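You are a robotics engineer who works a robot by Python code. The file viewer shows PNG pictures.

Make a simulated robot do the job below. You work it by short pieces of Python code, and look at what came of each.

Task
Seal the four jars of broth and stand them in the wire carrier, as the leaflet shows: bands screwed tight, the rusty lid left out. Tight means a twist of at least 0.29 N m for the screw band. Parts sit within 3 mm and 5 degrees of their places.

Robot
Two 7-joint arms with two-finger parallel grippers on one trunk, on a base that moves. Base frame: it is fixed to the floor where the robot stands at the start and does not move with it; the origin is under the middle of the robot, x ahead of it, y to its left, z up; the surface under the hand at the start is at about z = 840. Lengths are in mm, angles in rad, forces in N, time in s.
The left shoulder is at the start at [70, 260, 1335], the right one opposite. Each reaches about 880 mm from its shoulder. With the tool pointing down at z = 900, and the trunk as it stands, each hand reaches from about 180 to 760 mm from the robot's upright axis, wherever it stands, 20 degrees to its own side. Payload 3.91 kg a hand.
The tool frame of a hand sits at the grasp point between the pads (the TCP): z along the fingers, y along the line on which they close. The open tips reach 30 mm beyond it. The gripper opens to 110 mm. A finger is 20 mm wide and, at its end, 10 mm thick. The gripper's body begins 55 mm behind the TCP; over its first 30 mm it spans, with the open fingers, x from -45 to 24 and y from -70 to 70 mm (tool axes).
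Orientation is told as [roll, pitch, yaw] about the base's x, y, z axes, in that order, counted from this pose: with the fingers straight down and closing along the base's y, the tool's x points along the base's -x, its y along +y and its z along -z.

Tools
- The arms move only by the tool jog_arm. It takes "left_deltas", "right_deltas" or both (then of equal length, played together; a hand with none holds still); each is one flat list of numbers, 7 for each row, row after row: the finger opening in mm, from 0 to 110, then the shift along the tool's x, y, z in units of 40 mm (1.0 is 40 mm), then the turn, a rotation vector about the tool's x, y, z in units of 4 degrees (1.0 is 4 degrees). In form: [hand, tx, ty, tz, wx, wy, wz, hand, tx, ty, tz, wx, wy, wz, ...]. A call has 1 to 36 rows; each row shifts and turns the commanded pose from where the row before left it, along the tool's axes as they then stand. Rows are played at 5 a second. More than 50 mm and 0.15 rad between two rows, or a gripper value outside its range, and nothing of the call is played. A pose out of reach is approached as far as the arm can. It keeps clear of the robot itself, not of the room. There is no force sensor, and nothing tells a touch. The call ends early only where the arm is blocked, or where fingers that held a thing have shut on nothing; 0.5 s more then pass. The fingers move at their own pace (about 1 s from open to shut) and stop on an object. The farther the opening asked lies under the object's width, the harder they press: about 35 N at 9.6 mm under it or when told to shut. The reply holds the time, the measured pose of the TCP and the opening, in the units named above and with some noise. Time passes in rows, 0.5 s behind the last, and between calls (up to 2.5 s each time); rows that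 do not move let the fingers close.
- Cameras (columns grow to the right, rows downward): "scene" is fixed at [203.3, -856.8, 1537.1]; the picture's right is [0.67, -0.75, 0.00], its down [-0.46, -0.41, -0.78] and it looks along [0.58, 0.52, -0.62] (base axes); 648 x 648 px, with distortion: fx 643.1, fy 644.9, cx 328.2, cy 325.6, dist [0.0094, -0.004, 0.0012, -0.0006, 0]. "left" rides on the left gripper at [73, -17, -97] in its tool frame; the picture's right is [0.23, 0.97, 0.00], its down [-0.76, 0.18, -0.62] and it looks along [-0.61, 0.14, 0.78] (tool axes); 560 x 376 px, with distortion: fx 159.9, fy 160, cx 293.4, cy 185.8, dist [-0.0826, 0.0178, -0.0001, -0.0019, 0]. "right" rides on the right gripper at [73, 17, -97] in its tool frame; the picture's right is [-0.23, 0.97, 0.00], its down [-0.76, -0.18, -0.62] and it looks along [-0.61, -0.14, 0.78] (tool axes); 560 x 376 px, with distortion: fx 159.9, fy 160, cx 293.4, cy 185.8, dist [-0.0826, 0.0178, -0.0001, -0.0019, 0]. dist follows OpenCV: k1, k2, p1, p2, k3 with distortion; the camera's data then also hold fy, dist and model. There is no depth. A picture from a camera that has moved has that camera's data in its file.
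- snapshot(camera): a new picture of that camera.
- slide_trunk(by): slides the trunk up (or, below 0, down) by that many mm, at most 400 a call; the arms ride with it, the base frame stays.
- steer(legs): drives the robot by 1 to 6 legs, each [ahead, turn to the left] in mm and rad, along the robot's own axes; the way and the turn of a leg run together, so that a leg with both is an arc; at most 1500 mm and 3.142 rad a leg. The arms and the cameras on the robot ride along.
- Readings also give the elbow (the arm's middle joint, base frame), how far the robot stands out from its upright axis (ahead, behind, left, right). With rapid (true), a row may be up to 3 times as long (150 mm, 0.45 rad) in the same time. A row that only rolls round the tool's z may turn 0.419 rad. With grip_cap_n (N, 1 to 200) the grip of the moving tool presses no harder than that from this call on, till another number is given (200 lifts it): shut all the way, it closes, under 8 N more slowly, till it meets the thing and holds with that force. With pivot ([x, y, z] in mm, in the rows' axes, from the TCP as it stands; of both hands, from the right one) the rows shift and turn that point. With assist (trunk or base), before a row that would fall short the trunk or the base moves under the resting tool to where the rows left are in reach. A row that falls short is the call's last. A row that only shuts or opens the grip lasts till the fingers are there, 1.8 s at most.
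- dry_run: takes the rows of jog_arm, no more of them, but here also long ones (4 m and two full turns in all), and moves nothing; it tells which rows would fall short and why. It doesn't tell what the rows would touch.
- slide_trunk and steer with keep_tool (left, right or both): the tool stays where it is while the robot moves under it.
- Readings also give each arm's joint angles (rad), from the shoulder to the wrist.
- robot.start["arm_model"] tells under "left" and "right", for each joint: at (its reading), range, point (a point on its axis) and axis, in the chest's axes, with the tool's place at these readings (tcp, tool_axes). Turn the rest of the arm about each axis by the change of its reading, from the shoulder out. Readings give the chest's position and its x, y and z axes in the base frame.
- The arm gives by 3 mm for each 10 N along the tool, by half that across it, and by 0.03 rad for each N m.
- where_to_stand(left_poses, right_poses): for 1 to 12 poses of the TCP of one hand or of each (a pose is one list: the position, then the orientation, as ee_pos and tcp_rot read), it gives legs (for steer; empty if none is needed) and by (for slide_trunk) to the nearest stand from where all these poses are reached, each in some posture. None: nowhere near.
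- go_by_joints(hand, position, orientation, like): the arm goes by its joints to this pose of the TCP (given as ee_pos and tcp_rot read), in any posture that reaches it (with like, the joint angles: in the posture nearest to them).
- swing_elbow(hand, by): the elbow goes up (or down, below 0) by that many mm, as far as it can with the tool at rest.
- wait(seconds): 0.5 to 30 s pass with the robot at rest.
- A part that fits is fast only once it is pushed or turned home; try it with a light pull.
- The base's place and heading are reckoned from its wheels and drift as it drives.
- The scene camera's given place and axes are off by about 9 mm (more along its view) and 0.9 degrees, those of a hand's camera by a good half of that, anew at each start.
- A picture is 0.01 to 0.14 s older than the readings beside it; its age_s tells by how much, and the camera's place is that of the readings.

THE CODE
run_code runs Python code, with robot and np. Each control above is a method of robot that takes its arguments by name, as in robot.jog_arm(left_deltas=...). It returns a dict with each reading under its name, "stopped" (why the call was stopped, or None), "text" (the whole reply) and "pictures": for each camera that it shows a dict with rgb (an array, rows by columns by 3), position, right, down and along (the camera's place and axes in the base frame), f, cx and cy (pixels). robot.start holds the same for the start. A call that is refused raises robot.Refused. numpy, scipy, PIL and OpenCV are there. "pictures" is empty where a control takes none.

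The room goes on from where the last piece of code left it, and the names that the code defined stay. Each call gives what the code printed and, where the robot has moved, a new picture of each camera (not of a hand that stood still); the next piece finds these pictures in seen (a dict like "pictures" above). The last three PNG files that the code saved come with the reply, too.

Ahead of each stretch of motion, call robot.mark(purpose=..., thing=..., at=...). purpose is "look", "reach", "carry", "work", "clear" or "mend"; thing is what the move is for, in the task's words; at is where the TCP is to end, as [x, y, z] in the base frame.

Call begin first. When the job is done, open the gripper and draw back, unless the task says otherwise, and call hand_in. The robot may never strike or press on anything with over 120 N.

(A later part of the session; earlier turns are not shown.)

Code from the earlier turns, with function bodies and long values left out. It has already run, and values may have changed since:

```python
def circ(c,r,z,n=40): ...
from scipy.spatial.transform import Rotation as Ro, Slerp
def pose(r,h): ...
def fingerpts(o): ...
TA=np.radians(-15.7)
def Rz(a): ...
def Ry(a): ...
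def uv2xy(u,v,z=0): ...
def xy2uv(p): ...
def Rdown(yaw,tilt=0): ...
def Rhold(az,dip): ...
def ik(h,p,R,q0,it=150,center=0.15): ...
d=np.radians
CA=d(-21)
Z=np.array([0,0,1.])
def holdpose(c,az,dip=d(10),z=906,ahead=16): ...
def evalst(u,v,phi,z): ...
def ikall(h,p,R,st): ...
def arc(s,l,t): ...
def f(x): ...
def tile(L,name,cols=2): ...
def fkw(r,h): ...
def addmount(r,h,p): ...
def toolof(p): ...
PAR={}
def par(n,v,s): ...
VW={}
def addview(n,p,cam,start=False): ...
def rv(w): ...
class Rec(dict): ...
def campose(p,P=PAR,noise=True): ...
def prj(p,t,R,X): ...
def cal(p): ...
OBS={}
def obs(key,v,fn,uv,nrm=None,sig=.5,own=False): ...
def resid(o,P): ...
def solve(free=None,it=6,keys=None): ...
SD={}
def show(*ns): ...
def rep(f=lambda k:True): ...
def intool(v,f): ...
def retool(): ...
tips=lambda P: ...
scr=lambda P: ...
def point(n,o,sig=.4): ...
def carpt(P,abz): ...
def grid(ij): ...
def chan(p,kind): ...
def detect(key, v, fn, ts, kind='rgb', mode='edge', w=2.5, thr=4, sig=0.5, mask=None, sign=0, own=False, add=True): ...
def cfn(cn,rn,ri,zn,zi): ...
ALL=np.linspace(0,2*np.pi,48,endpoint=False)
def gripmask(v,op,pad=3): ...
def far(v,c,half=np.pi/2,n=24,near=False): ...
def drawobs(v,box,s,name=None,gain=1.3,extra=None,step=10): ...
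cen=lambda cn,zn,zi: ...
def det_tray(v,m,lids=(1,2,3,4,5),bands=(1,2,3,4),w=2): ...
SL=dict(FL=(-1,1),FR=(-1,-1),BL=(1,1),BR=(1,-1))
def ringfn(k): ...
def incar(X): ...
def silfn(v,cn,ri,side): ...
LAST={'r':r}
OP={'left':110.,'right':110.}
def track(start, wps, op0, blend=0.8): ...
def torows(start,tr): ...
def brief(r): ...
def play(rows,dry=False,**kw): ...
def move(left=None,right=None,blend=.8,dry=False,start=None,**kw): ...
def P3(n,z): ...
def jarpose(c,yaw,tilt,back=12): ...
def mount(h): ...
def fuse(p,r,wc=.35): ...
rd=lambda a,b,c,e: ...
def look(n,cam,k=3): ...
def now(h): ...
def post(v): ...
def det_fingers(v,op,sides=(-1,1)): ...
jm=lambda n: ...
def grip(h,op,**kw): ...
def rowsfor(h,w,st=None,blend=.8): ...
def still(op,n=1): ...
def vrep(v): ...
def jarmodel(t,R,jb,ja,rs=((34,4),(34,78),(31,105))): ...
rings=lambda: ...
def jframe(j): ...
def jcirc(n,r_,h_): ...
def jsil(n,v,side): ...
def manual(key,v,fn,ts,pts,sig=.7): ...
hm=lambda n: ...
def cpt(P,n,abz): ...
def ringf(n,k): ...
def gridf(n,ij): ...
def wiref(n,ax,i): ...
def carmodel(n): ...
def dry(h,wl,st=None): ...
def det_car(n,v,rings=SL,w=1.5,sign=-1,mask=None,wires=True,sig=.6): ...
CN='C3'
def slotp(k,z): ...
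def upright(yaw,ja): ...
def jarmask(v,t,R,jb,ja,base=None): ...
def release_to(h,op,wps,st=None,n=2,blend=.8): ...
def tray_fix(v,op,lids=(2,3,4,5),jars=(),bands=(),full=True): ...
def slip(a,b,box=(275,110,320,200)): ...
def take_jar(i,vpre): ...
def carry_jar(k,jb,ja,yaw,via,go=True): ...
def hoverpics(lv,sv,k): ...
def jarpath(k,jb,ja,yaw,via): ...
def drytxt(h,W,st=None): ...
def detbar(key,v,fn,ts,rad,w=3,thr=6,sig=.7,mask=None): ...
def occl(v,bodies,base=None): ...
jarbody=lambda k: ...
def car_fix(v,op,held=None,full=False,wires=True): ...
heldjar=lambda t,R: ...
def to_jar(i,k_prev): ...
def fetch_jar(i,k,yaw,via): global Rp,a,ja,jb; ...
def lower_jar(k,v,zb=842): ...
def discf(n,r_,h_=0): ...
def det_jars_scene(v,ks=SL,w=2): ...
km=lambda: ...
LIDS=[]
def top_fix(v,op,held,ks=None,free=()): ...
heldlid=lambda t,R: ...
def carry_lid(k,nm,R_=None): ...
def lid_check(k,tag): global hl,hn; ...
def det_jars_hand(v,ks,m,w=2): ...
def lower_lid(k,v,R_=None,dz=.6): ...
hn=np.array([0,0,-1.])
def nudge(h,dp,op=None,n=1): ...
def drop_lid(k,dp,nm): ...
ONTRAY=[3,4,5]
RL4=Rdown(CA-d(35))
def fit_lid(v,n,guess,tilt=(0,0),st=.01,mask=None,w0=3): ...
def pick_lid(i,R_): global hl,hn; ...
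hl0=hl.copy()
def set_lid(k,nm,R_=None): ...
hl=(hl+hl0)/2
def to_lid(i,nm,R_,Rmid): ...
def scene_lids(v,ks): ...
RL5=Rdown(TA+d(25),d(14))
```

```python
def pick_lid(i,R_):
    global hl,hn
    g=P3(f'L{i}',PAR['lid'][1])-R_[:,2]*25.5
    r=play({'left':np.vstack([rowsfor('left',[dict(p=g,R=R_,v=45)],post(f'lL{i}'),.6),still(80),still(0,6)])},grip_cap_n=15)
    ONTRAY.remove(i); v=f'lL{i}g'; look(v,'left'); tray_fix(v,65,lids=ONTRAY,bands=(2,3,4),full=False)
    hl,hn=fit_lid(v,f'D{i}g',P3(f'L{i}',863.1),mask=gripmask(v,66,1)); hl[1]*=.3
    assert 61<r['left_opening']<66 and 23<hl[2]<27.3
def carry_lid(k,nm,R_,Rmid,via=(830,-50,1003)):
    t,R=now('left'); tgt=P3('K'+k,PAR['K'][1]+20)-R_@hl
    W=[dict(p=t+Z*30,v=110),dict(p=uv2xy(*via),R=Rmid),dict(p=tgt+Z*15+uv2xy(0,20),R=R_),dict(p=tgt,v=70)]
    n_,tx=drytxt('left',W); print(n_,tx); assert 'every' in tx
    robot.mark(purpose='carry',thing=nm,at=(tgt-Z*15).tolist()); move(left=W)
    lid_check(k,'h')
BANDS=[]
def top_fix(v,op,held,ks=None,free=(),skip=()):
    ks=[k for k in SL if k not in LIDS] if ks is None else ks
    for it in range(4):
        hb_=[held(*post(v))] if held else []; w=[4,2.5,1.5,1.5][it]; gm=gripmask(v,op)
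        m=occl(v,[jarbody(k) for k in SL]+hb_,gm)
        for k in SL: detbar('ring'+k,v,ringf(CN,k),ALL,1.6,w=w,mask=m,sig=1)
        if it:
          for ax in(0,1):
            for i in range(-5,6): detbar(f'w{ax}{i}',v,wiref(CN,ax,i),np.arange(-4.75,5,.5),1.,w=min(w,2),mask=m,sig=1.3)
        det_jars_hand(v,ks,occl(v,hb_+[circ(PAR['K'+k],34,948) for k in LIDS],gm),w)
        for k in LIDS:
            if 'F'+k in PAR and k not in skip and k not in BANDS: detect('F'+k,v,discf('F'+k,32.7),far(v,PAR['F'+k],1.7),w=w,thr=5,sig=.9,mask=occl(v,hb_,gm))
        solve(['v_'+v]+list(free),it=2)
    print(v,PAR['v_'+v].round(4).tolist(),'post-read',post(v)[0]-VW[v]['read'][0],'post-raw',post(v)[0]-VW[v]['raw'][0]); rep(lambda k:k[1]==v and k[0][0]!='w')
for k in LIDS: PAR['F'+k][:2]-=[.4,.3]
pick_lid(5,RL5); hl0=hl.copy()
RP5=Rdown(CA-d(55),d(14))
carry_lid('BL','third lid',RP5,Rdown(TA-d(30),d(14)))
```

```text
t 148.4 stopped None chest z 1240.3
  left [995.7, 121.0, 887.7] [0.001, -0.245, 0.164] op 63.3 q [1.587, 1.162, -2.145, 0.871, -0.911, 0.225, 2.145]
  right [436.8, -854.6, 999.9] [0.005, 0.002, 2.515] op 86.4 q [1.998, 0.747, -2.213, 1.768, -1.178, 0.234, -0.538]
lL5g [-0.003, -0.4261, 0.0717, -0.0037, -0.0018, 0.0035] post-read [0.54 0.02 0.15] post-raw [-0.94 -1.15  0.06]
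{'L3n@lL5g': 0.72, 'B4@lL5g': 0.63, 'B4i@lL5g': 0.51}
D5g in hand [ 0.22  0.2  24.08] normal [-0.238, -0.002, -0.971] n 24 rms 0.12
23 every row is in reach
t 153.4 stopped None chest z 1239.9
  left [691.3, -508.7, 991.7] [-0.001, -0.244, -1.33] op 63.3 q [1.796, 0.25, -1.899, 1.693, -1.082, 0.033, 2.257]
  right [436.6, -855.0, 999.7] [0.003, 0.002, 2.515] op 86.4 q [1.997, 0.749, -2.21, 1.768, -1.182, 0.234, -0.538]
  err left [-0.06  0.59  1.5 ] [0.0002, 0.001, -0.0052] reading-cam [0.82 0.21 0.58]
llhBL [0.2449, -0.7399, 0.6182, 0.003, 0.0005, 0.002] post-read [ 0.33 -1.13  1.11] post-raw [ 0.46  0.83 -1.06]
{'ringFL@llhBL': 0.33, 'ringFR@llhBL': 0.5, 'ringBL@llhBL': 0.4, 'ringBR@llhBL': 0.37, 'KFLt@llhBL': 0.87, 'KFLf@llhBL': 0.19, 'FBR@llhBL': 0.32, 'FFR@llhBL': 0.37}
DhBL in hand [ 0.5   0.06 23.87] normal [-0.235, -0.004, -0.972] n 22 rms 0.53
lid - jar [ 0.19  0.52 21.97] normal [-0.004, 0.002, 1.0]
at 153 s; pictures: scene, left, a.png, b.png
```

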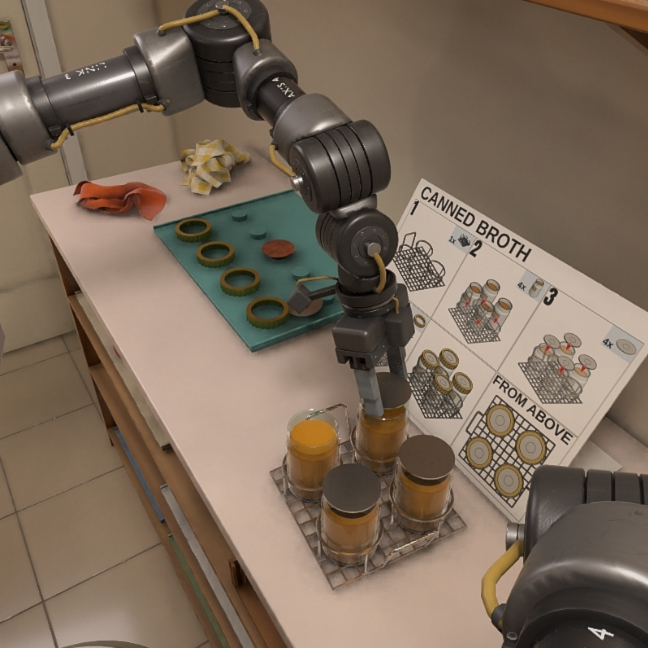

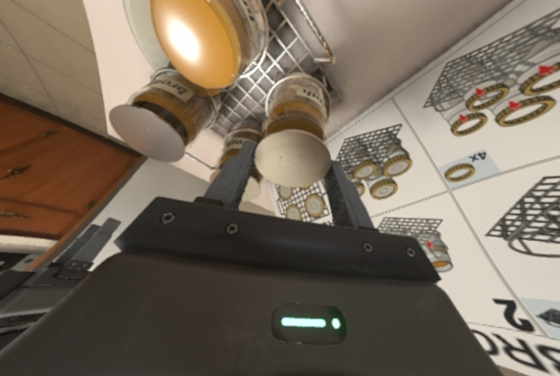

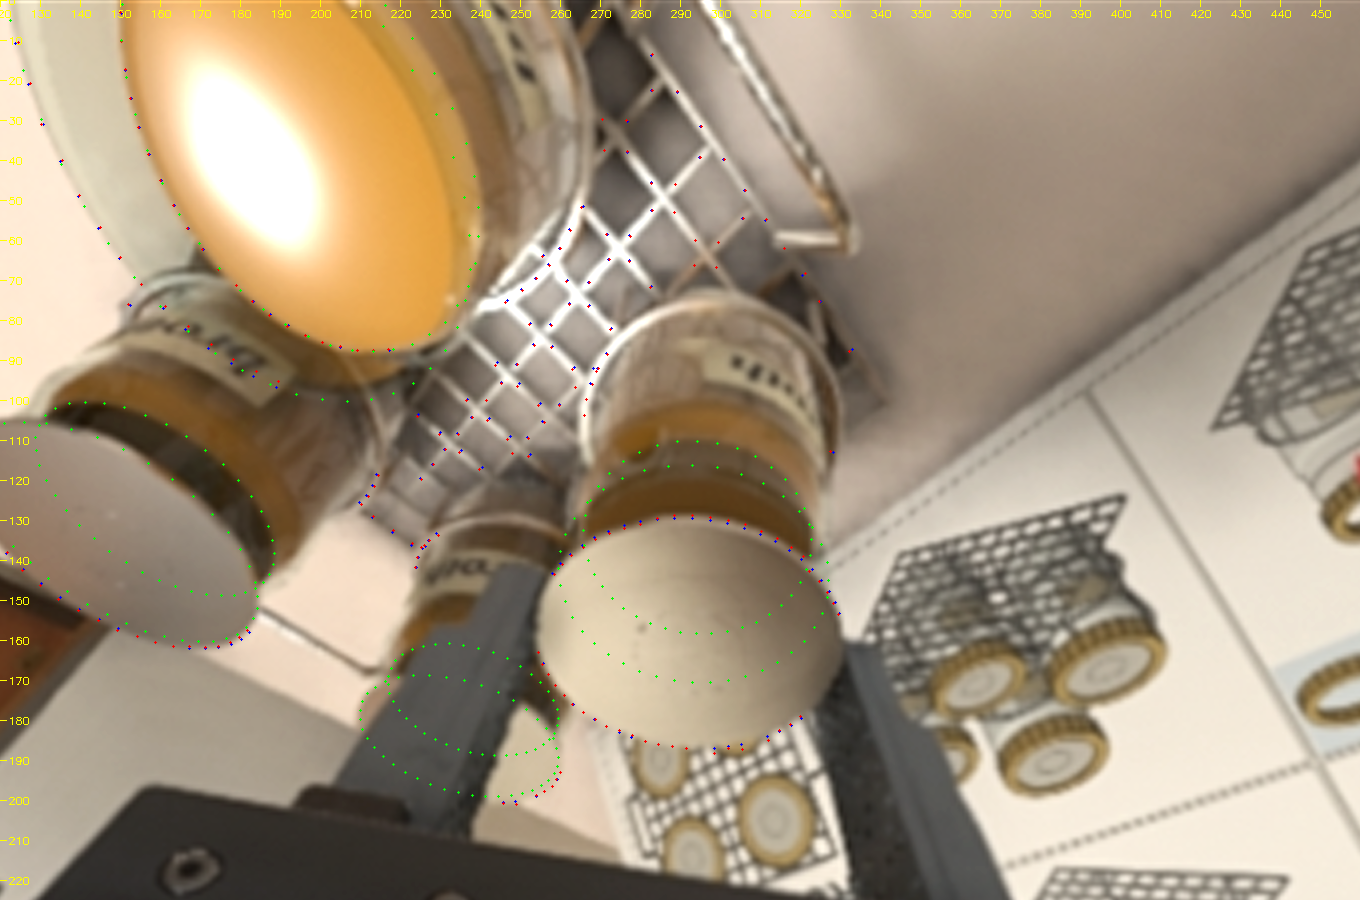

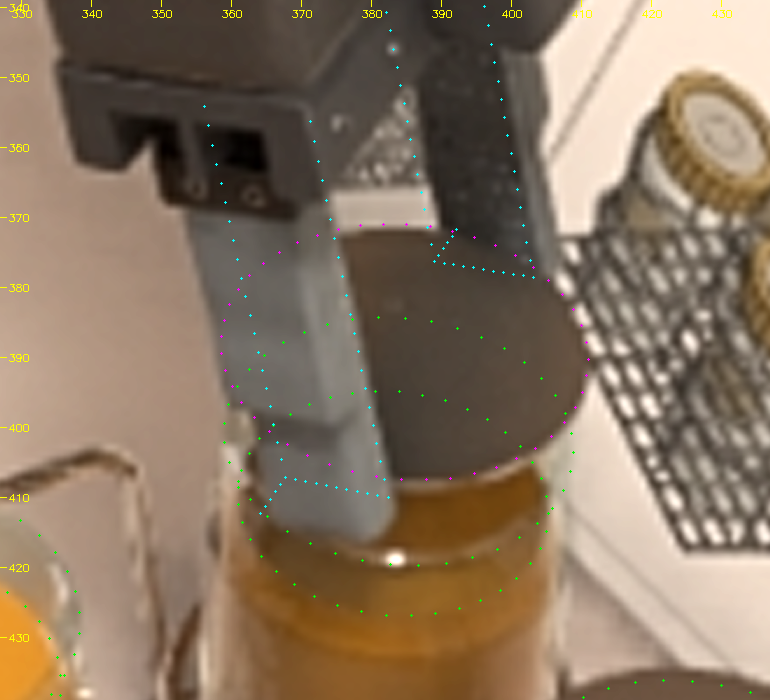

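```python
def set_lid(k,nm,R_=None,dz=0):
    lower_lid(k,'llh'+k,R_,dz=dz)
    t,R=post('lld'+k); e=t+R@hl-P3('K'+k,PAR['K'][1]); tip=(t+R@[0,0,30])[2]-PAR['K'][1]; print('tip above rim',tip)
    assert np.hypot(*e[:2])<2.5 and -2<tip<3
    drop_lid(k,None if np.hypot(*e[:2])<.85 and tip<1.2 else [-e[0]*.8,-e[1]*.8,-max(tip,0)*.8],nm)
hl=(hl+hl0)/2; hl[1]=0
set_lid('BL','third lid',RP5,-1.2)
# the tilted lid
par('T',np.r_[uv2xy(886,38,854),uv2xy(-.24,0)[:2]],[15,15,8,.3,.3])
for v in('l7','l9'): tray_fix(v,86 if v=='l7' else 68,lids=(2,3),jars=(2,),full=False)
obs('Tc','sL4',lambda P:P['T'][:3],(304.5,303.3),sig=.5); solve(['T']); OBS.pop(('Tc','sL4'))
for it in range(4):
    w=[3,3,2,1.5][it]
    detect('T','sL4',discf('T',32.7),ALL,'rg',sign=-1,w=w)
    if it:
        for v,op in(('l7',86),('l9',68),('lL2g',64),('lL2',82),('lL4',80),('lL4g',64)): detect('T',v,discf('T',32.7,-.4),ALL,'r',sign=-1,w=w,mask=gripmask(v,op),sig=1,thr=8)
    solve(['T'],3)
c,a_,_,_=jframe(PAR['T']); print(xy2uv(c),xy2uv(a_).round(3).tolist(),np.degrees(np.arccos(a_[2])),SD['T']); rep(lambda k:k[0]=='T'); print('lowest, highest',discf('T',32.7)(PAR,ALL)[:,2].min(),discf('T',32.7)(PAR,ALL)[:,2].max(),xy2uv(P3('B1',0)),xy2uv(P3('L1',0)))
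tile([drawobs('sL4',(270,275,350,335),8,None,gain=1.5),drawobs('lL4g',(50,160,150,235),6.4,None,gain=1.2)],'b.png')
```

```text
t 154.9 stopped None chest z 1239.9
  left [690.4, -510.5, 977.4] [0.0, -0.248, -1.323] op 63.3 q [1.766, 0.246, -1.906, 1.693, -1.07, -0.005, 2.26]
  right [436.7, -854.9, 999.7] [0.003, 0.002, 2.515] op 86.4 q [1.997, 0.749, -2.21, 1.768, -1.182, 0.234, -0.538]
  err left [-0.81 -0.45  0.55] [-0.0041, -0.0028, 0.0028] reading-cam [ 0.13 -0.18  0.02]
lldBL [0.0952, 0.1631, 0.3005, 0.0025, 0.0001, 0.0029] post-read [0.53 0.39 0.13] post-raw [-0.05  0.59 -0.01]
{'ringFL@lldBL': 0.38, 'ringFR@lldBL': 0.75, 'ringBL@lldBL': 0.46, 'ringBR@lldBL': 0.68, 'KFLt@lldBL': 0.75, 'KFLf@lldBL': 0.19, 'FBR@lldBL': 0.15, 'FFR@lldBL': 0.4}
lid - jar [-0.39 -0.02  6.65] normal [-0.008, 0.007, 1.0]
tip above rim 0.8972866845007275
t 155.9 stopped None chest z 1239.9
  left [689.0, -509.7, 977.0] [0.0, -0.248, -1.322] op 79.5 q [1.766, 0.246, -1.906, 1.695, -1.072, -0.007, 2.264]
  right [436.6, -854.9, 999.7] [0.003, 0.002, 2.515] op 86.4 q [1.997, 0.749, -2.21, 1.768, -1.182, 0.234, -0.538]
lloBL [0.9224, -0.1505, 0.3661, 0.0026, -0.0006, 0.0034] post-read [1.47 0.05 0.34] post-raw [ 0.85  0.38 -0.15]
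{'ringFL@lloBL': 0.39, 'ringFR@lloBL': 0.91, 'ringBL@lloBL': 0.68, 'KFLt@lloBL': 0.82, 'KFLf@lloBL': 0.19, 'FBR@lloBL': 0.1, 'FFR@lloBL': 0.39}
lid - jar [-0.18 -0.37  2.13]
l7 [-0.3977, -0.468, -0.6003, -0.0008, -0.0002, -0.0007] post-read [-0.23 -1.02  0.27] post-raw [-0.8   0.26 -2.01]
{'L2@l7': 0.26, 'L2n@l7': 0.25, 'J2t@l7': 0.41}
l9 [-2.9698, -1.0684, -0.6536, -0.0002, -0.0017, -0.0002] post-read [-3.17 -1.21 -0.48] post-raw [-2.38 -0.9  -0.51]
{'L2@l9': 0.18, 'L2n@l9': 0.27, 'J2t@l9': 0.65}
[888.22  35.27 855.79] [-0.181, -0.006, 0.984] 10.409127208018992 [0.21 0.2  0.17 0.01 0.01]
{'T@sL4': 0.21, 'T@l7': 0.49, 'T@l9': 0.51, 'T@lL2g': 0.45, 'T@lL2': 0.49, 'T@lL4': 0.45, 'T@lL4g': 0.45}
lowest, highest 849.8873096531307 861.7000802607066 [822.18  47.1    0.  ] [932.41  36.18   0.  ]
at 156 s; pictures: scene, left, a.png, b.png
```

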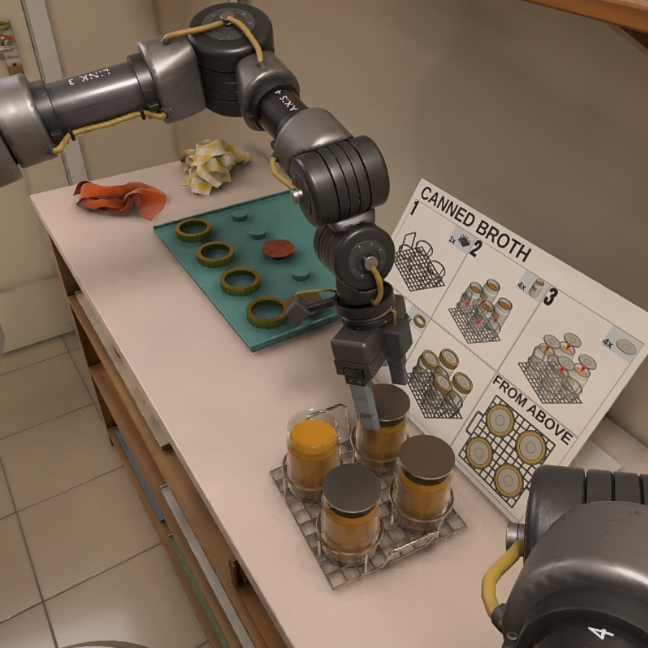

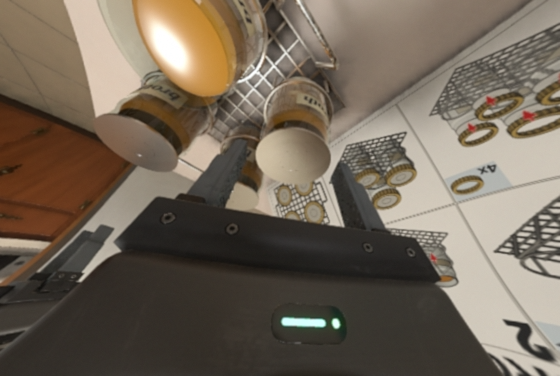

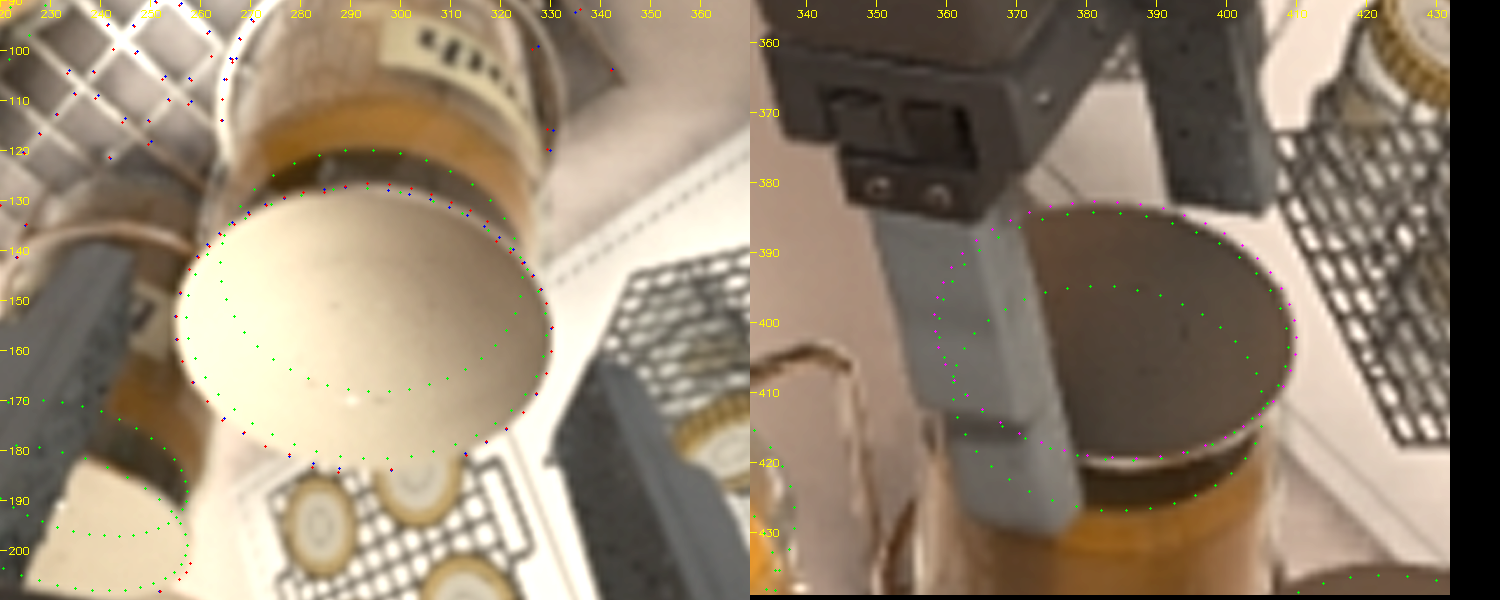

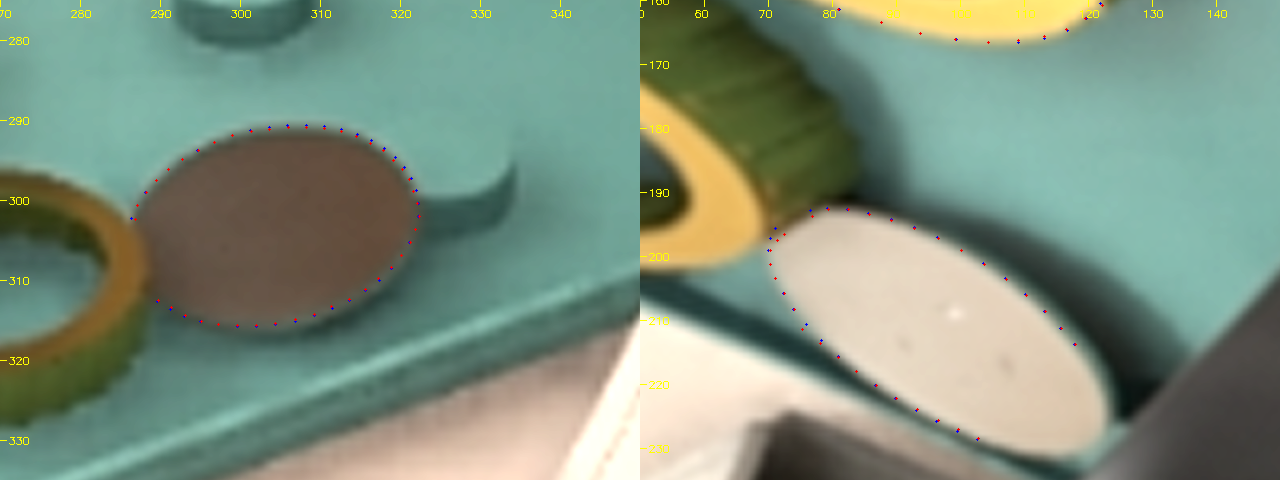

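```python
c,a_,_,_=jframe(PAR['T']); RT=Rdown(np.arctan2(-a_[1],-a_[0]),np.arccos(a_[2]))
t,R=now('left'); g=c-RT[:,2]*26
W=[dict(p=t+Z*30,v=110),dict(p=uv2xy(835,-130,1000),R=Rdown(TA-d(25),d(12)),op=76),dict(p=g-RT[:,2]*55,R=RT),dict(p=g-RT[:,2]*22,v=90)]
n_,tx=drytxt('left',W+[dict(p=g)]); print(n_,tx); assert 'every' in tx
robot.mark(purpose='reach',thing='fourth lid',at=g.tolist()); move(left=W)
look('lT','left'); look('sT','scene'); tray_fix('lT',76,lids=(3,),bands=(2,3),full=False)
for it in range(3):
    detect('T','lT',discf('T',32.7),far('lT',c,1.9,36),w=2.5,mask=gripmask('lT',76,1),sig=.3); detect('Tn','lT',discf('T',32.7,-.9),far('lT',c,1.1,near=True),w=2,sig=1.5); solve(['T','v_lT'],3)
vrep('lT'); c,a_,_,_=jframe(PAR['T']); t,R=post('lT'); print(R.T@(c-t),R.T@a_,c)
scene_lids('sT',['BL']); PAR['FBL'][:2]-=[.4,.3]
drawobs('lT',(160,20,440,220),4,'a.png',gain=1.3);
```

```text
17 every row is in reach
t 159.4 stopped None chest z 1237.8
  left [858.9, -205.1, 901.7] [-0.004, -0.177, -0.239] op 76.6 q [1.679, 0.899, -2.032, 1.712, -1.108, -0.141, 2.686]
  right [436.8, -854.7, 999.8] [0.005, 0.002, 2.515] op 86.4 q [1.998, 0.749, -2.208, 1.768, -1.183, 0.236, -0.538]
  err left [ 2.65 -0.78 -1.24] [-0.0028, 0.0055, 0.001] reading-cam [-0.03  0.02  0.07]
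lT [0.0559, -0.756, 0.1195, -0.002, -0.0018, 0.0009] post-read [ 0.16 -0.85  0.35] post-raw [ 0.29 -0.83  0.18]
{'L3@lT': 0.17, 'L3n@lT': 0.62, 'B2@lT': 0.4, 'B2i@lT': 0.58, 'B3@lT': 0.25, 'B3i@lT': 0.14}
lT [-0.0392, -0.6911, 0.0168, -0.0017, -0.0019, 0.0003] post-read [ 0.07 -0.81  0.25] post-raw [ 0.2  -0.79  0.09]
{'L3@lT': 0.16, 'L3n@lT': 0.65, 'B2@lT': 0.39, 'B2i@lT': 0.59, 'B3@lT': 0.25, 'B3i@lT': 0.15, 'T@lT': 0.29, 'Tn@lT': 0.74}
[ 2.62  1.11 46.39] [ 0. -0. -1.] [ 864.72 -206.42  855.83]
BL lid - jar (scene) [ 0.22 -0.33]
at 159 s; pictures: scene, left, a.png
```

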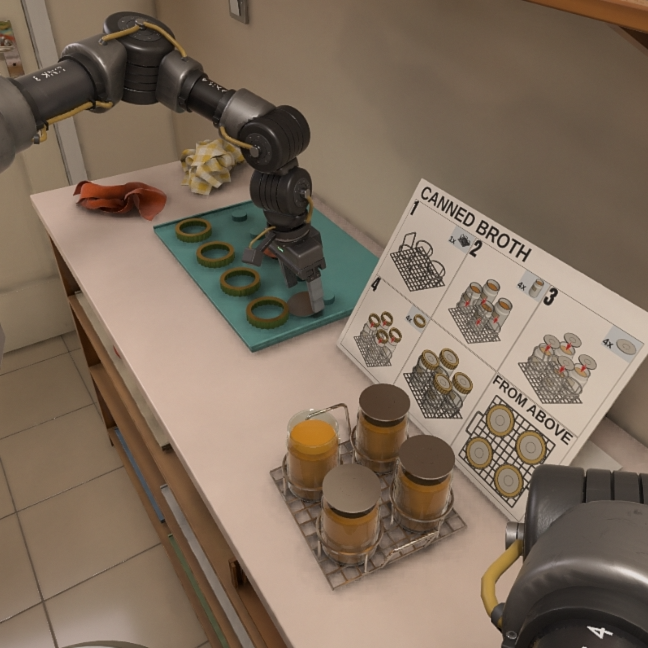

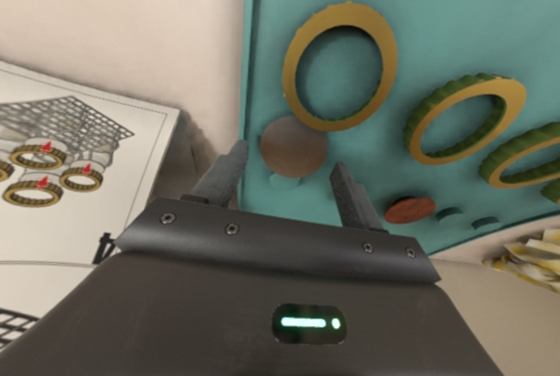

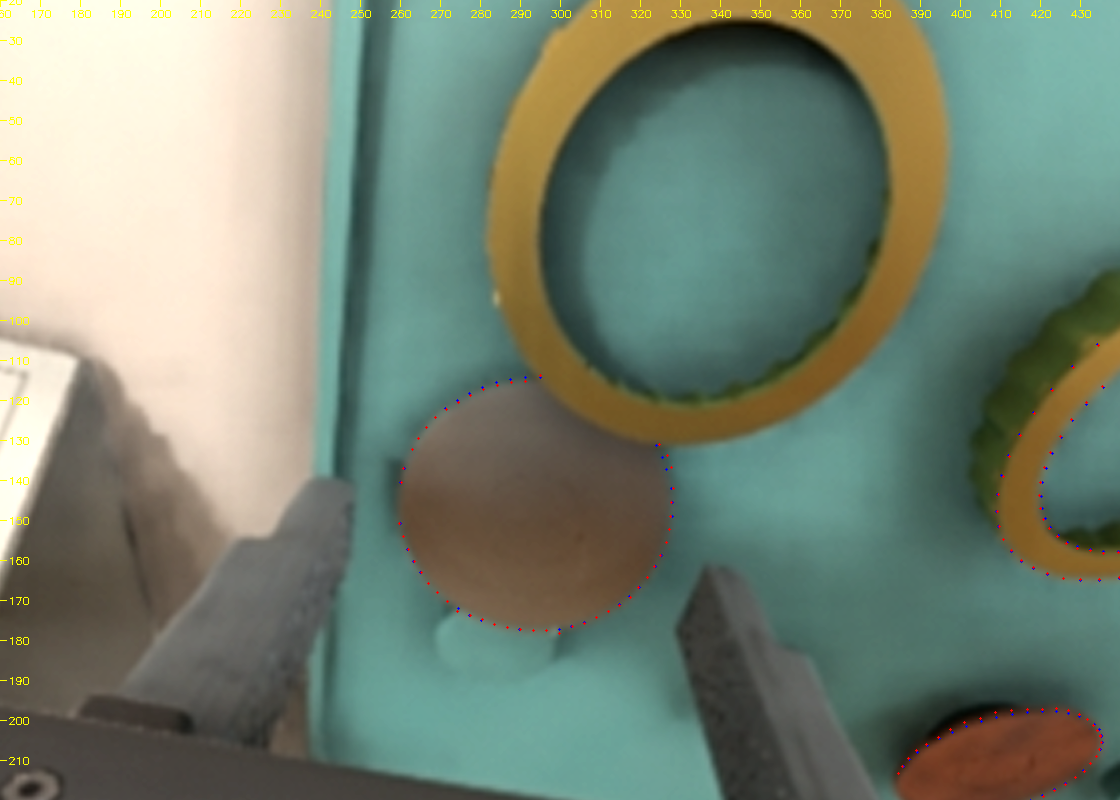

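```python
g=c-RT[:,2]*26
r=play({'left':np.vstack([rowsfor('left',[dict(p=g,R=RT,v=35)],post('lT'),.6),still(76),still(0,6)])},grip_cap_n=15)
look('lTg','left'); tray_fix('lTg',65,lids=(3,),bands=(2,3),full=False)
hl,hn=fit_lid('lTg','DTg',c,a_[:2]/a_[2],mask=occl('lTg',[circ(PAR['B1']-[2,-1],39,861)],gripmask('lTg',66,1))); hl[1]*=.3; hl0=hl.copy()
assert 61<r['left_opening']<66 and 23<hl[2]<27.8
t,R=now('left'); k='FL'; R_=Rdown(CA-d(60)); tgt=P3('K'+k,PAR['K'][1]+20)-R_@hl
W=[dict(p=t+Z*30+uv2xy(4,0),v=80),dict(p=uv2xy(800,-80,1000),R=Rdown(TA-d(40),d(4))),dict(p=tgt+Z*15+uv2xy(0,20),R=R_),dict(p=tgt,v=70)]
n_,tx=drytxt('left',W); print(n_,tx); assert 'every' in tx
robot.mark(purpose='carry',thing='fourth lid',at=(tgt-Z*15).tolist()); move(left=W)
lid_check(k,'h')
```

```text
t 162.8 stopped None chest z 1239.8
  left [858.5, -203.7, 881.1] [0.005, -0.181, -0.24] op 63.5 q [1.642, 0.885, -2.059, 1.689, -1.058, -0.168, 2.676]
  right [436.7, -854.7, 999.8] [0.005, 0.002, 2.515] op 86.4 q [1.995, 0.749, -2.21, 1.768, -1.18, 0.232, -0.538]
lTg [0.1751, -0.7039, -0.9537, -0.0016, -0.0037, 0.0003] post-read [ 0.89 -0.78 -0.17] post-raw [-0.31 -0.84 -1.46]
{'L3@lTg': 0.22, 'L3n@lTg': 0.55, 'B2@lTg': 0.55, 'B2i@lTg': 0.48, 'B3@lTg': 0.27, 'B3i@lTg': 0.17}
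DTg in hand [-1.45  0.5  26.1 ] normal [-0.001, 0.007, -1.0] n 25 rms 0.12
19 every row is in reach
t 166.9 stopped None chest z 1237.8
  left [597.9, -475.9, 993.8] [0.003, -0.004, -1.418] op 63.5 q [1.874, 0.096, -1.929, 1.859, -1.175, 0.194, 2.461]
  right [436.6, -854.9, 999.8] [0.003, 0.002, 2.517] op 86.4 q [1.997, 0.747, -2.21, 1.768, -1.182, 0.234, -0.538]
  err left [-1.35  1.77  0.55] [-0.0036, -0.0051, -0.0059] reading-cam [-0.3   0.28  0.4 ]
llhFL [0.9168, -0.4502, -0.2023, -0.0002, -0.0011, 0.0006] post-read [ 0.74 -0.19  0.24] post-raw [ 1.66 -0.93 -0.91]
{'ringFL@llhFL': 0.23, 'ringBR@llhFL': 1.0, 'FBL@llhFL': 0.3}
DhFL in hand [-1.18  0.18 25.6 ] normal [0.003, 0.004, -1.0] n 25 rms 0.13
lid - jar [-0.14  1.49 20.9 ] normal [-0.003, 0.008, 1.0]
at 167 s; pictures: scene, left, a.png, b.png
```

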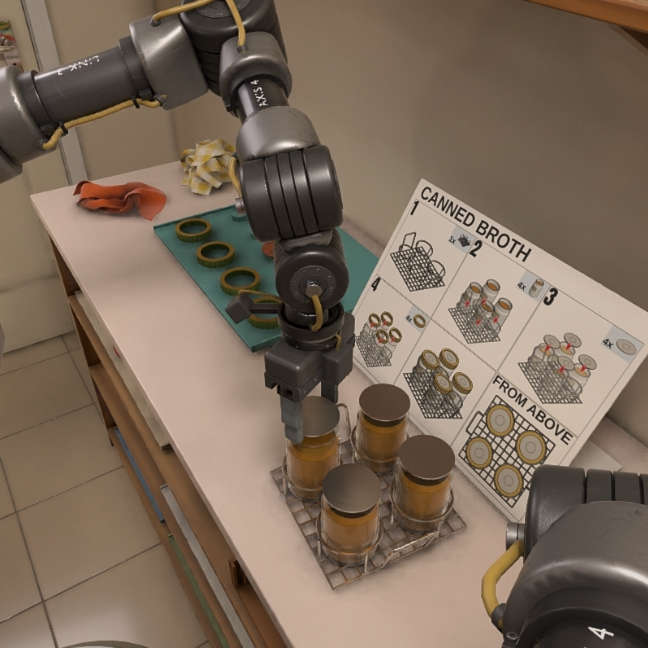

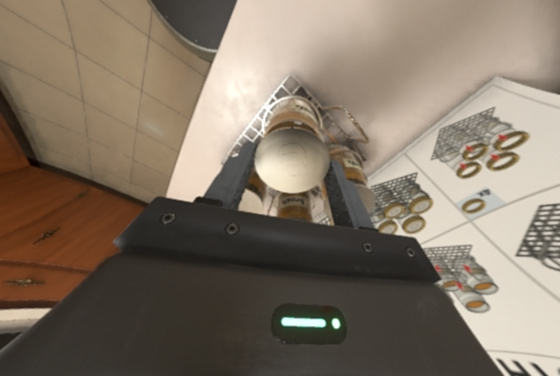

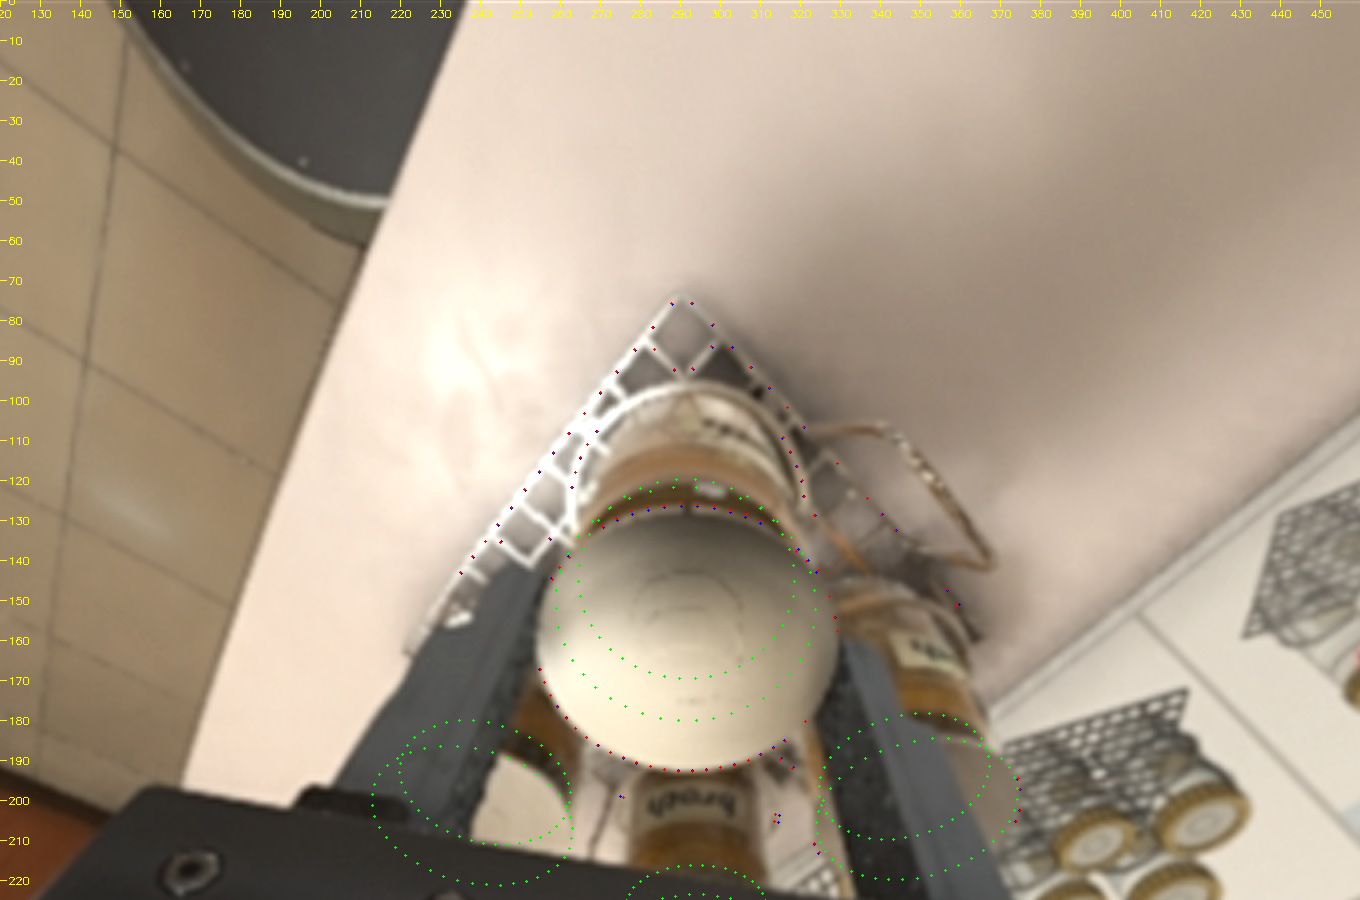

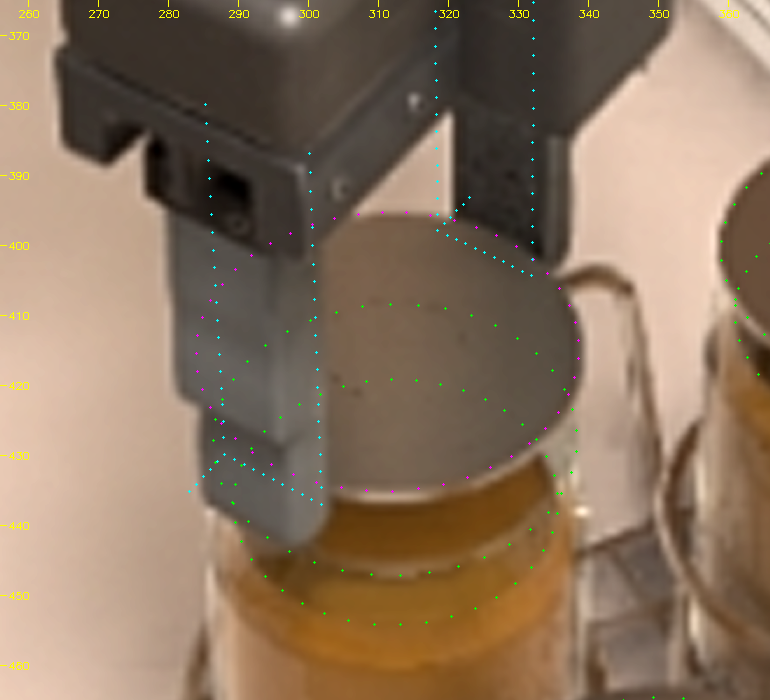

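```python
hl=(hl+hl0)/2; hl[1]=.2; hl[0]-=.5
set_lid('FL','fourth lid',R_,0)
```

```text
t 168.3 stopped None chest z 1237.9
  left [596.6, -475.4, 979.6] [-0.003, -0.001, -1.411] op 63.5 q [1.843, 0.091, -1.939, 1.845, -1.168, 0.173, 2.459]
  right [436.3, -855.1, 999.4] [0.003, 0.002, 2.515] op 86.4 q [1.997, 0.749, -2.21, 1.768, -1.182, 0.234, -0.538]
  err left [-1.89  1.15  2.43] [-0.0008, 0.002, 0.0022] reading-cam [ 0.56 -0.25  0.38]
lldFL [0.7242, -0.4522, 0.0218, -0.0003, -0.0008, 0.0014] post-read [ 1.23 -0.95  0.44] post-raw [ 0.28  0.5  -0.63]
{'ringFL@lldFL': 0.67, 'ringBL@lldFL': 0.98, 'ringBR@lldFL': 0.59, 'FBL@lldFL': 0.52}
lid - jar [-1.01  0.68  6.65] normal [0.005, 0.005, 1.0]
tip above rim 2.497263003884541
t 169.8 stopped None chest z 1237.8
  left [597.3, -478.1, 976.3] [-0.009, 0.003, -1.408] op 79.8 q [1.834, 0.089, -1.943, 1.834, -1.164, 0.175, 2.452]
  right [436.5, -855.3, 999.5] [0.003, 0.002, 2.515] op 86.4 q [1.997, 0.749, -2.21, 1.768, -1.182, 0.234, -0.538]
lloFL [1.0586, 1.1298, 0.0939, 0.0004, -0.0008, 0.0015] post-read [1.02 1.18 0.54] post-raw [ 1.64  1.26 -0.75]
{'ringFL@lloFL': 0.54, 'ringBL@lloFL': 0.67, 'ringBR@lloFL': 0.38}
lid - jar [0.1  1.09 1.98]
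at 170 s; pictures: scene, left, a.png
```

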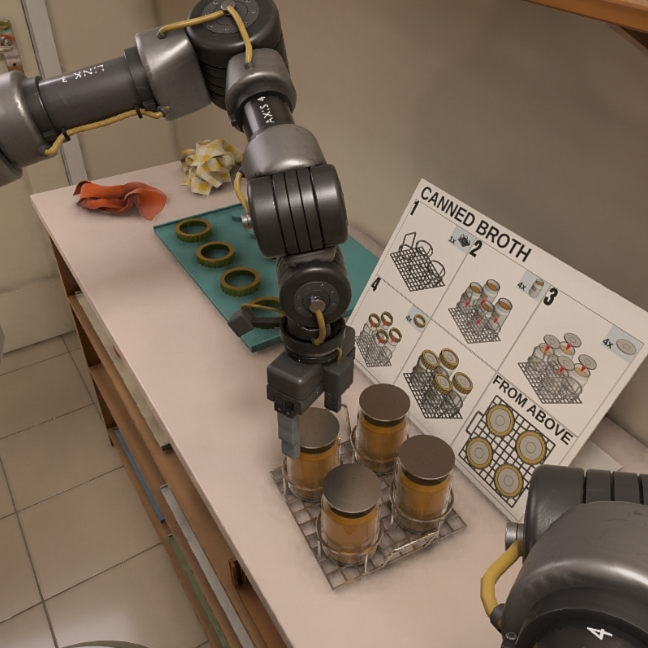

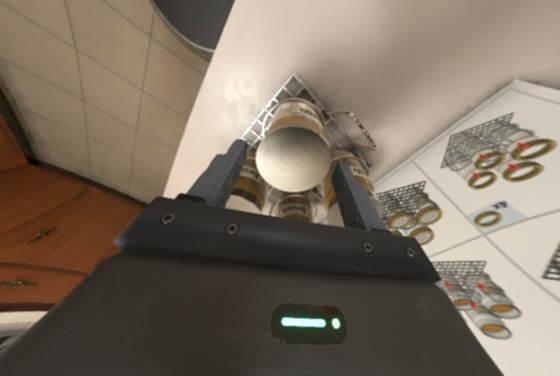

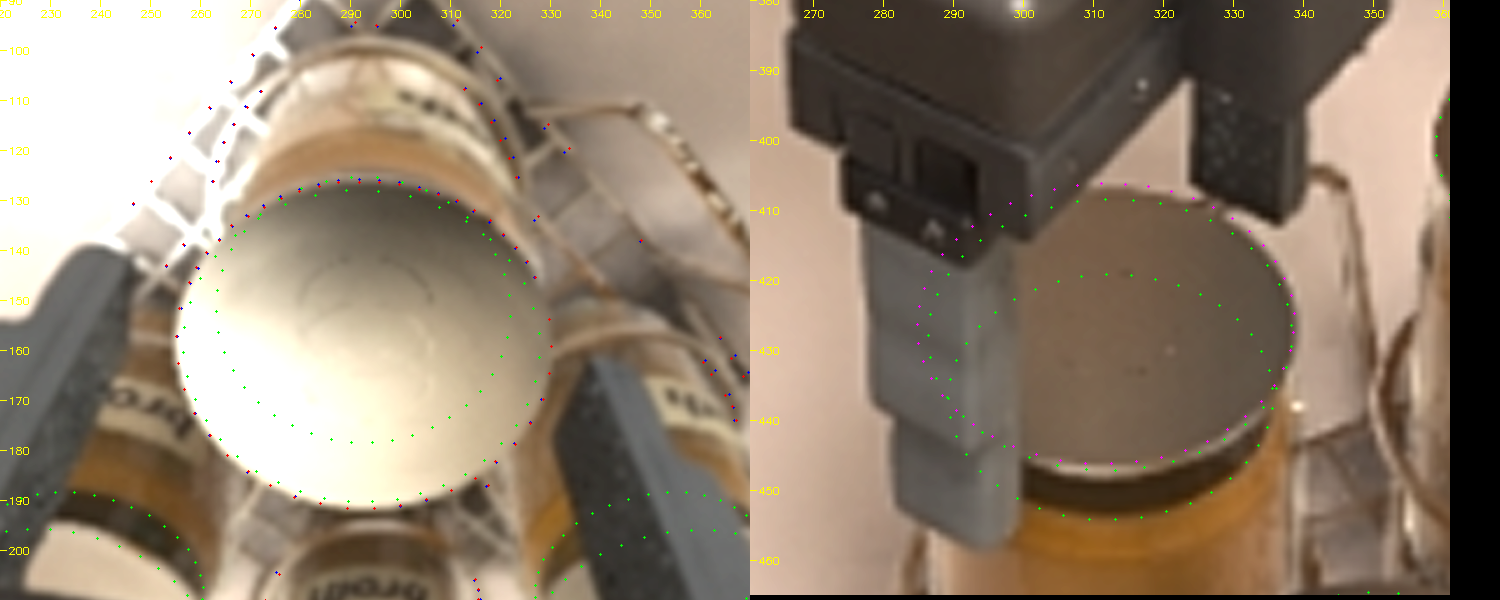

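```python
CA3=PAR[CN][2]
def holdk(k,az=None,ahead=16): return holdpose(slotp(k,0),CA3+(d(90) if k[1]=='R' else -d(90)) if az is None else az,d(10),910,ahead)
hp,Rh=holdk('BR'); t,R=now('right'); print(np.degrees(np.linalg.norm(Ro.from_matrix(R.T@Rh).as_rotvec())))
WR=[dict(p=hp-Rh[:,2]*115+Z*10,R=Rh,op=84),dict(p=hp-Rh[:,2]*65,v=90)]
print(drytxt('right',WR+[dict(p=hp)]))
def simq(h,W,q=None,st=None,every=3):
    r=LAST['r']; Rb=np.array(r['chest axes']).T; cb=np.array(r['chest position']); q=np.array(r[h+'_joint angles']) if q is None else q
    for i,(p,Q,o) in enumerate(track(st or now(h),W,OP[h])):
        q,e,m_,P=ik(h,Rb.T@(p-cb),Rb.T@Q,q,30,0.02)
        if i%every==0: print(i,q,round(e,1),'elbow',xy2uv(Rb@P[3]+cb).round(),'j5',xy2uv(Rb@P[4]+cb).round(),'j6',xy2uv(Rb@P[5]+cb).round())
    return q
qh=simq('right',WR+[dict(p=hp)])
par('B1n',PAR['B1']-[2,-1],10)
for it in range(3):
    for v,op in(('sL4',0),('lT',76),('lL2',82),('lL2g',64)):
        m=gripmask(v,op) if op else None
        detect('B1n',v,cfn('B1n','band',0,'band',2),ALL,'rb',sign=-1,w=3,mask=m); detect('B1ni',v,cfn('B1n','band',1,'band',2),ALL,'rb',sign=1,w=3,mask=m)
    solve(['B1n'],2)
show('B1','B1n','band')
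```

```text
124.590962478994
(25, 'every row is in reach')
0 [ 1.99  0.75 -2.2   1.76 -1.19  0.23 -0.54] 0.0 elbow [ 440. -786. 1341.] j5 [ 640. -691. 1264.] j6 [ 651. -705. 1189.]
3 [ 1.94  0.84 -2.12  1.82 -1.06  0.17 -0.71] 0.0 elbow [ 418. -805. 1321.] j5 [ 619. -705. 1254.] j6 [ 639. -706. 1179.]
6 [ 1.81  0.94 -2.03  1.83 -0.81  0.16 -1.04] 0.0 elbow [ 394. -824. 1284.] j5 [ 599. -731. 1220.] j6 [ 631. -715. 1151.]
9 [ 1.65  0.97 -1.95  1.76 -0.56  0.29 -1.39] 0.0 elbow [ 389. -829. 1244.] j5 [ 597. -751. 1171.] j6 [ 640. -727. 1111.]
12 [ 1.48  0.9  -1.89  1.58 -0.34  0.55 -1.69] 0.0 elbow [ 409. -819. 1205.] j5 [ 617. -760. 1115.] j6 [ 669. -735. 1063.]
15 [ 1.35  0.75 -1.86  1.32 -0.17  0.9  -1.94] 0.0 elbow [ 451. -788. 1165.] j5 [ 658. -753. 1059.] j6 [ 717. -734. 1014.]
18 [ 1.26  0.56 -1.84  1.02 -0.05  1.21 -2.09] 0.0 elbow [ 497. -738. 1128.] j5 [ 702. -726. 1014.] j6 [ 766. -712.  973.]
21 [ 1.22  0.48 -1.83  1.05 -0.03  1.1  -2.1 ] 0.0 elbow [ 514. -712. 1110.] j5 [ 713. -672.  994.] j6 [ 775. -649.  953.]
24 [ 1.2   0.42 -1.83  1.08 -0.02  1.02 -2.09] 0.0 elbow [ 524. -695. 1102.] j5 [ 718. -637.  985.] j6 [ 778. -609.  946.]
B1 [804.25, -177.14] +- [0.3, 0.3]
B1n [803.15, -177.01] +- [0.1, 0.1]
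band [37.0, 27.91, 862.11, 846.89] +- [0.0, 0.0, 0.3, 0.4]
at 170 s; pictures: scene
```

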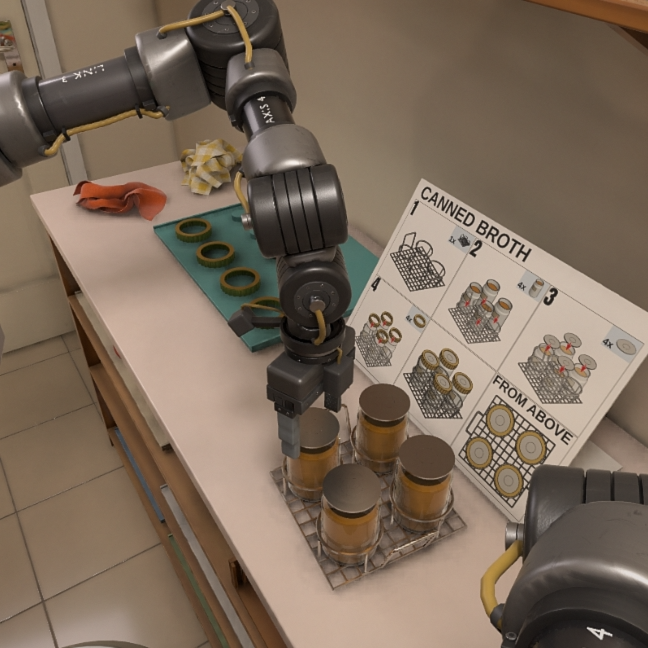

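```python
PAR['B1old']=PAR['B1'].copy()
BN={1:'B1n',2:'B2',3:'B3',4:'B4'}; ONB=[1,2,3,4]
def band_fix(v,op,skip=()):
    m=gripmask(v,op)
    for it in range(3):
        w=5 if it==0 else 2; det_tray(v,m,lids=(3,),bands=(),w=w)
        for i in ONB:
            if i in skip: continue
            n=BN[i]; detect(n,v,cfn(n,'band',0,'band',2),ALL,'r',sign=-1,w=w,mask=m); detect(n+'i',v,cfn(n,'band',1,'band',2),ALL,'r',sign=1,w=w,mask=m)
        solve(['v_'+v],3)
    vrep(v)
t,R=now('left'); RB=Rdown(CA-d(55)); g=P3('B1n',862.1+19.5)
WL=[dict(p=t+Z*30,v=110),dict(p=uv2xy(770,-130,990),R=RB,op=92),dict(p=g+Z*60),dict(p=g+Z*25,v=90)]
n_,tx=drytxt('left',WL+[dict(p=g)]); print(n_,tx); assert 'every' in tx
robot.mark(purpose='reach',thing='first screw band',at=g.tolist())
r=move(left=WL,right=WR)
look('lB1','left'); look('sB1','scene'); look('rpBR','right'); band_fix('lB1',92); t,R=post('lB1'); print(R.T@(P3('B1n',862.1)-t))
scene_lids('sB1',['FL']); PAR['FFL'][:2]-=[.4,.3]
drawobs('lB1',(160,20,440,220),3,'a.png',gain=1.1)
lm=lambda:np.vstack([discf('F'+k,32.7)(PAR,ALL) for k in SL])
drawobs('rpBR',(130,20,450,240),4,'b.png',gain=1.1,extra=[carmodel(CN),lm()]);
```

```text
17 every row is in reach
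t 174.8 stopped None chest z 1238.0
  left [805.9, -177.6, 905.6] [0.005, 0.004, -1.33] op 91.4 q [1.777, 0.918, -2.168, 1.827, -1.127, 0.012, 1.676]
  right [628.9, -680.7, 926.1] [-0.021, 1.397, -1.949] op 83.5 q [1.243, 0.499, -1.909, 1.03, 0.115, 1.155, -1.99]
  err left [ 2.88 -0.74 -0.63] [0.0049, -0.0032, -0.0038] reading-cam [ 0.17 -0.1   0.38]
  err right [-0.24  0.9   2.2 ] [0.0025, 0.0043, 0.0062] reading-cam [-0.12  0.77  0.27]
lB1 [0.6835, -0.225, 0.1061, 0.0001, 0.0007, 0.0009] post-read [ 0.82 -0.33  0.45] post-raw [ 0.43  0.09 -0.62]
{'L3@lB1': 0.4, 'L3n@lB1': 0.71, 'B1n@lB1': 0.51, 'B1ni@lB1': 0.54, 'B2@lB1': 0.51, 'B2i@lB1': 0.58}
[ 1.56 -3.4  43.95]
FL lid - jar (scene) [0.36 0.51]
at 175 s; pictures: scene, right, left, a.png, b.png
```

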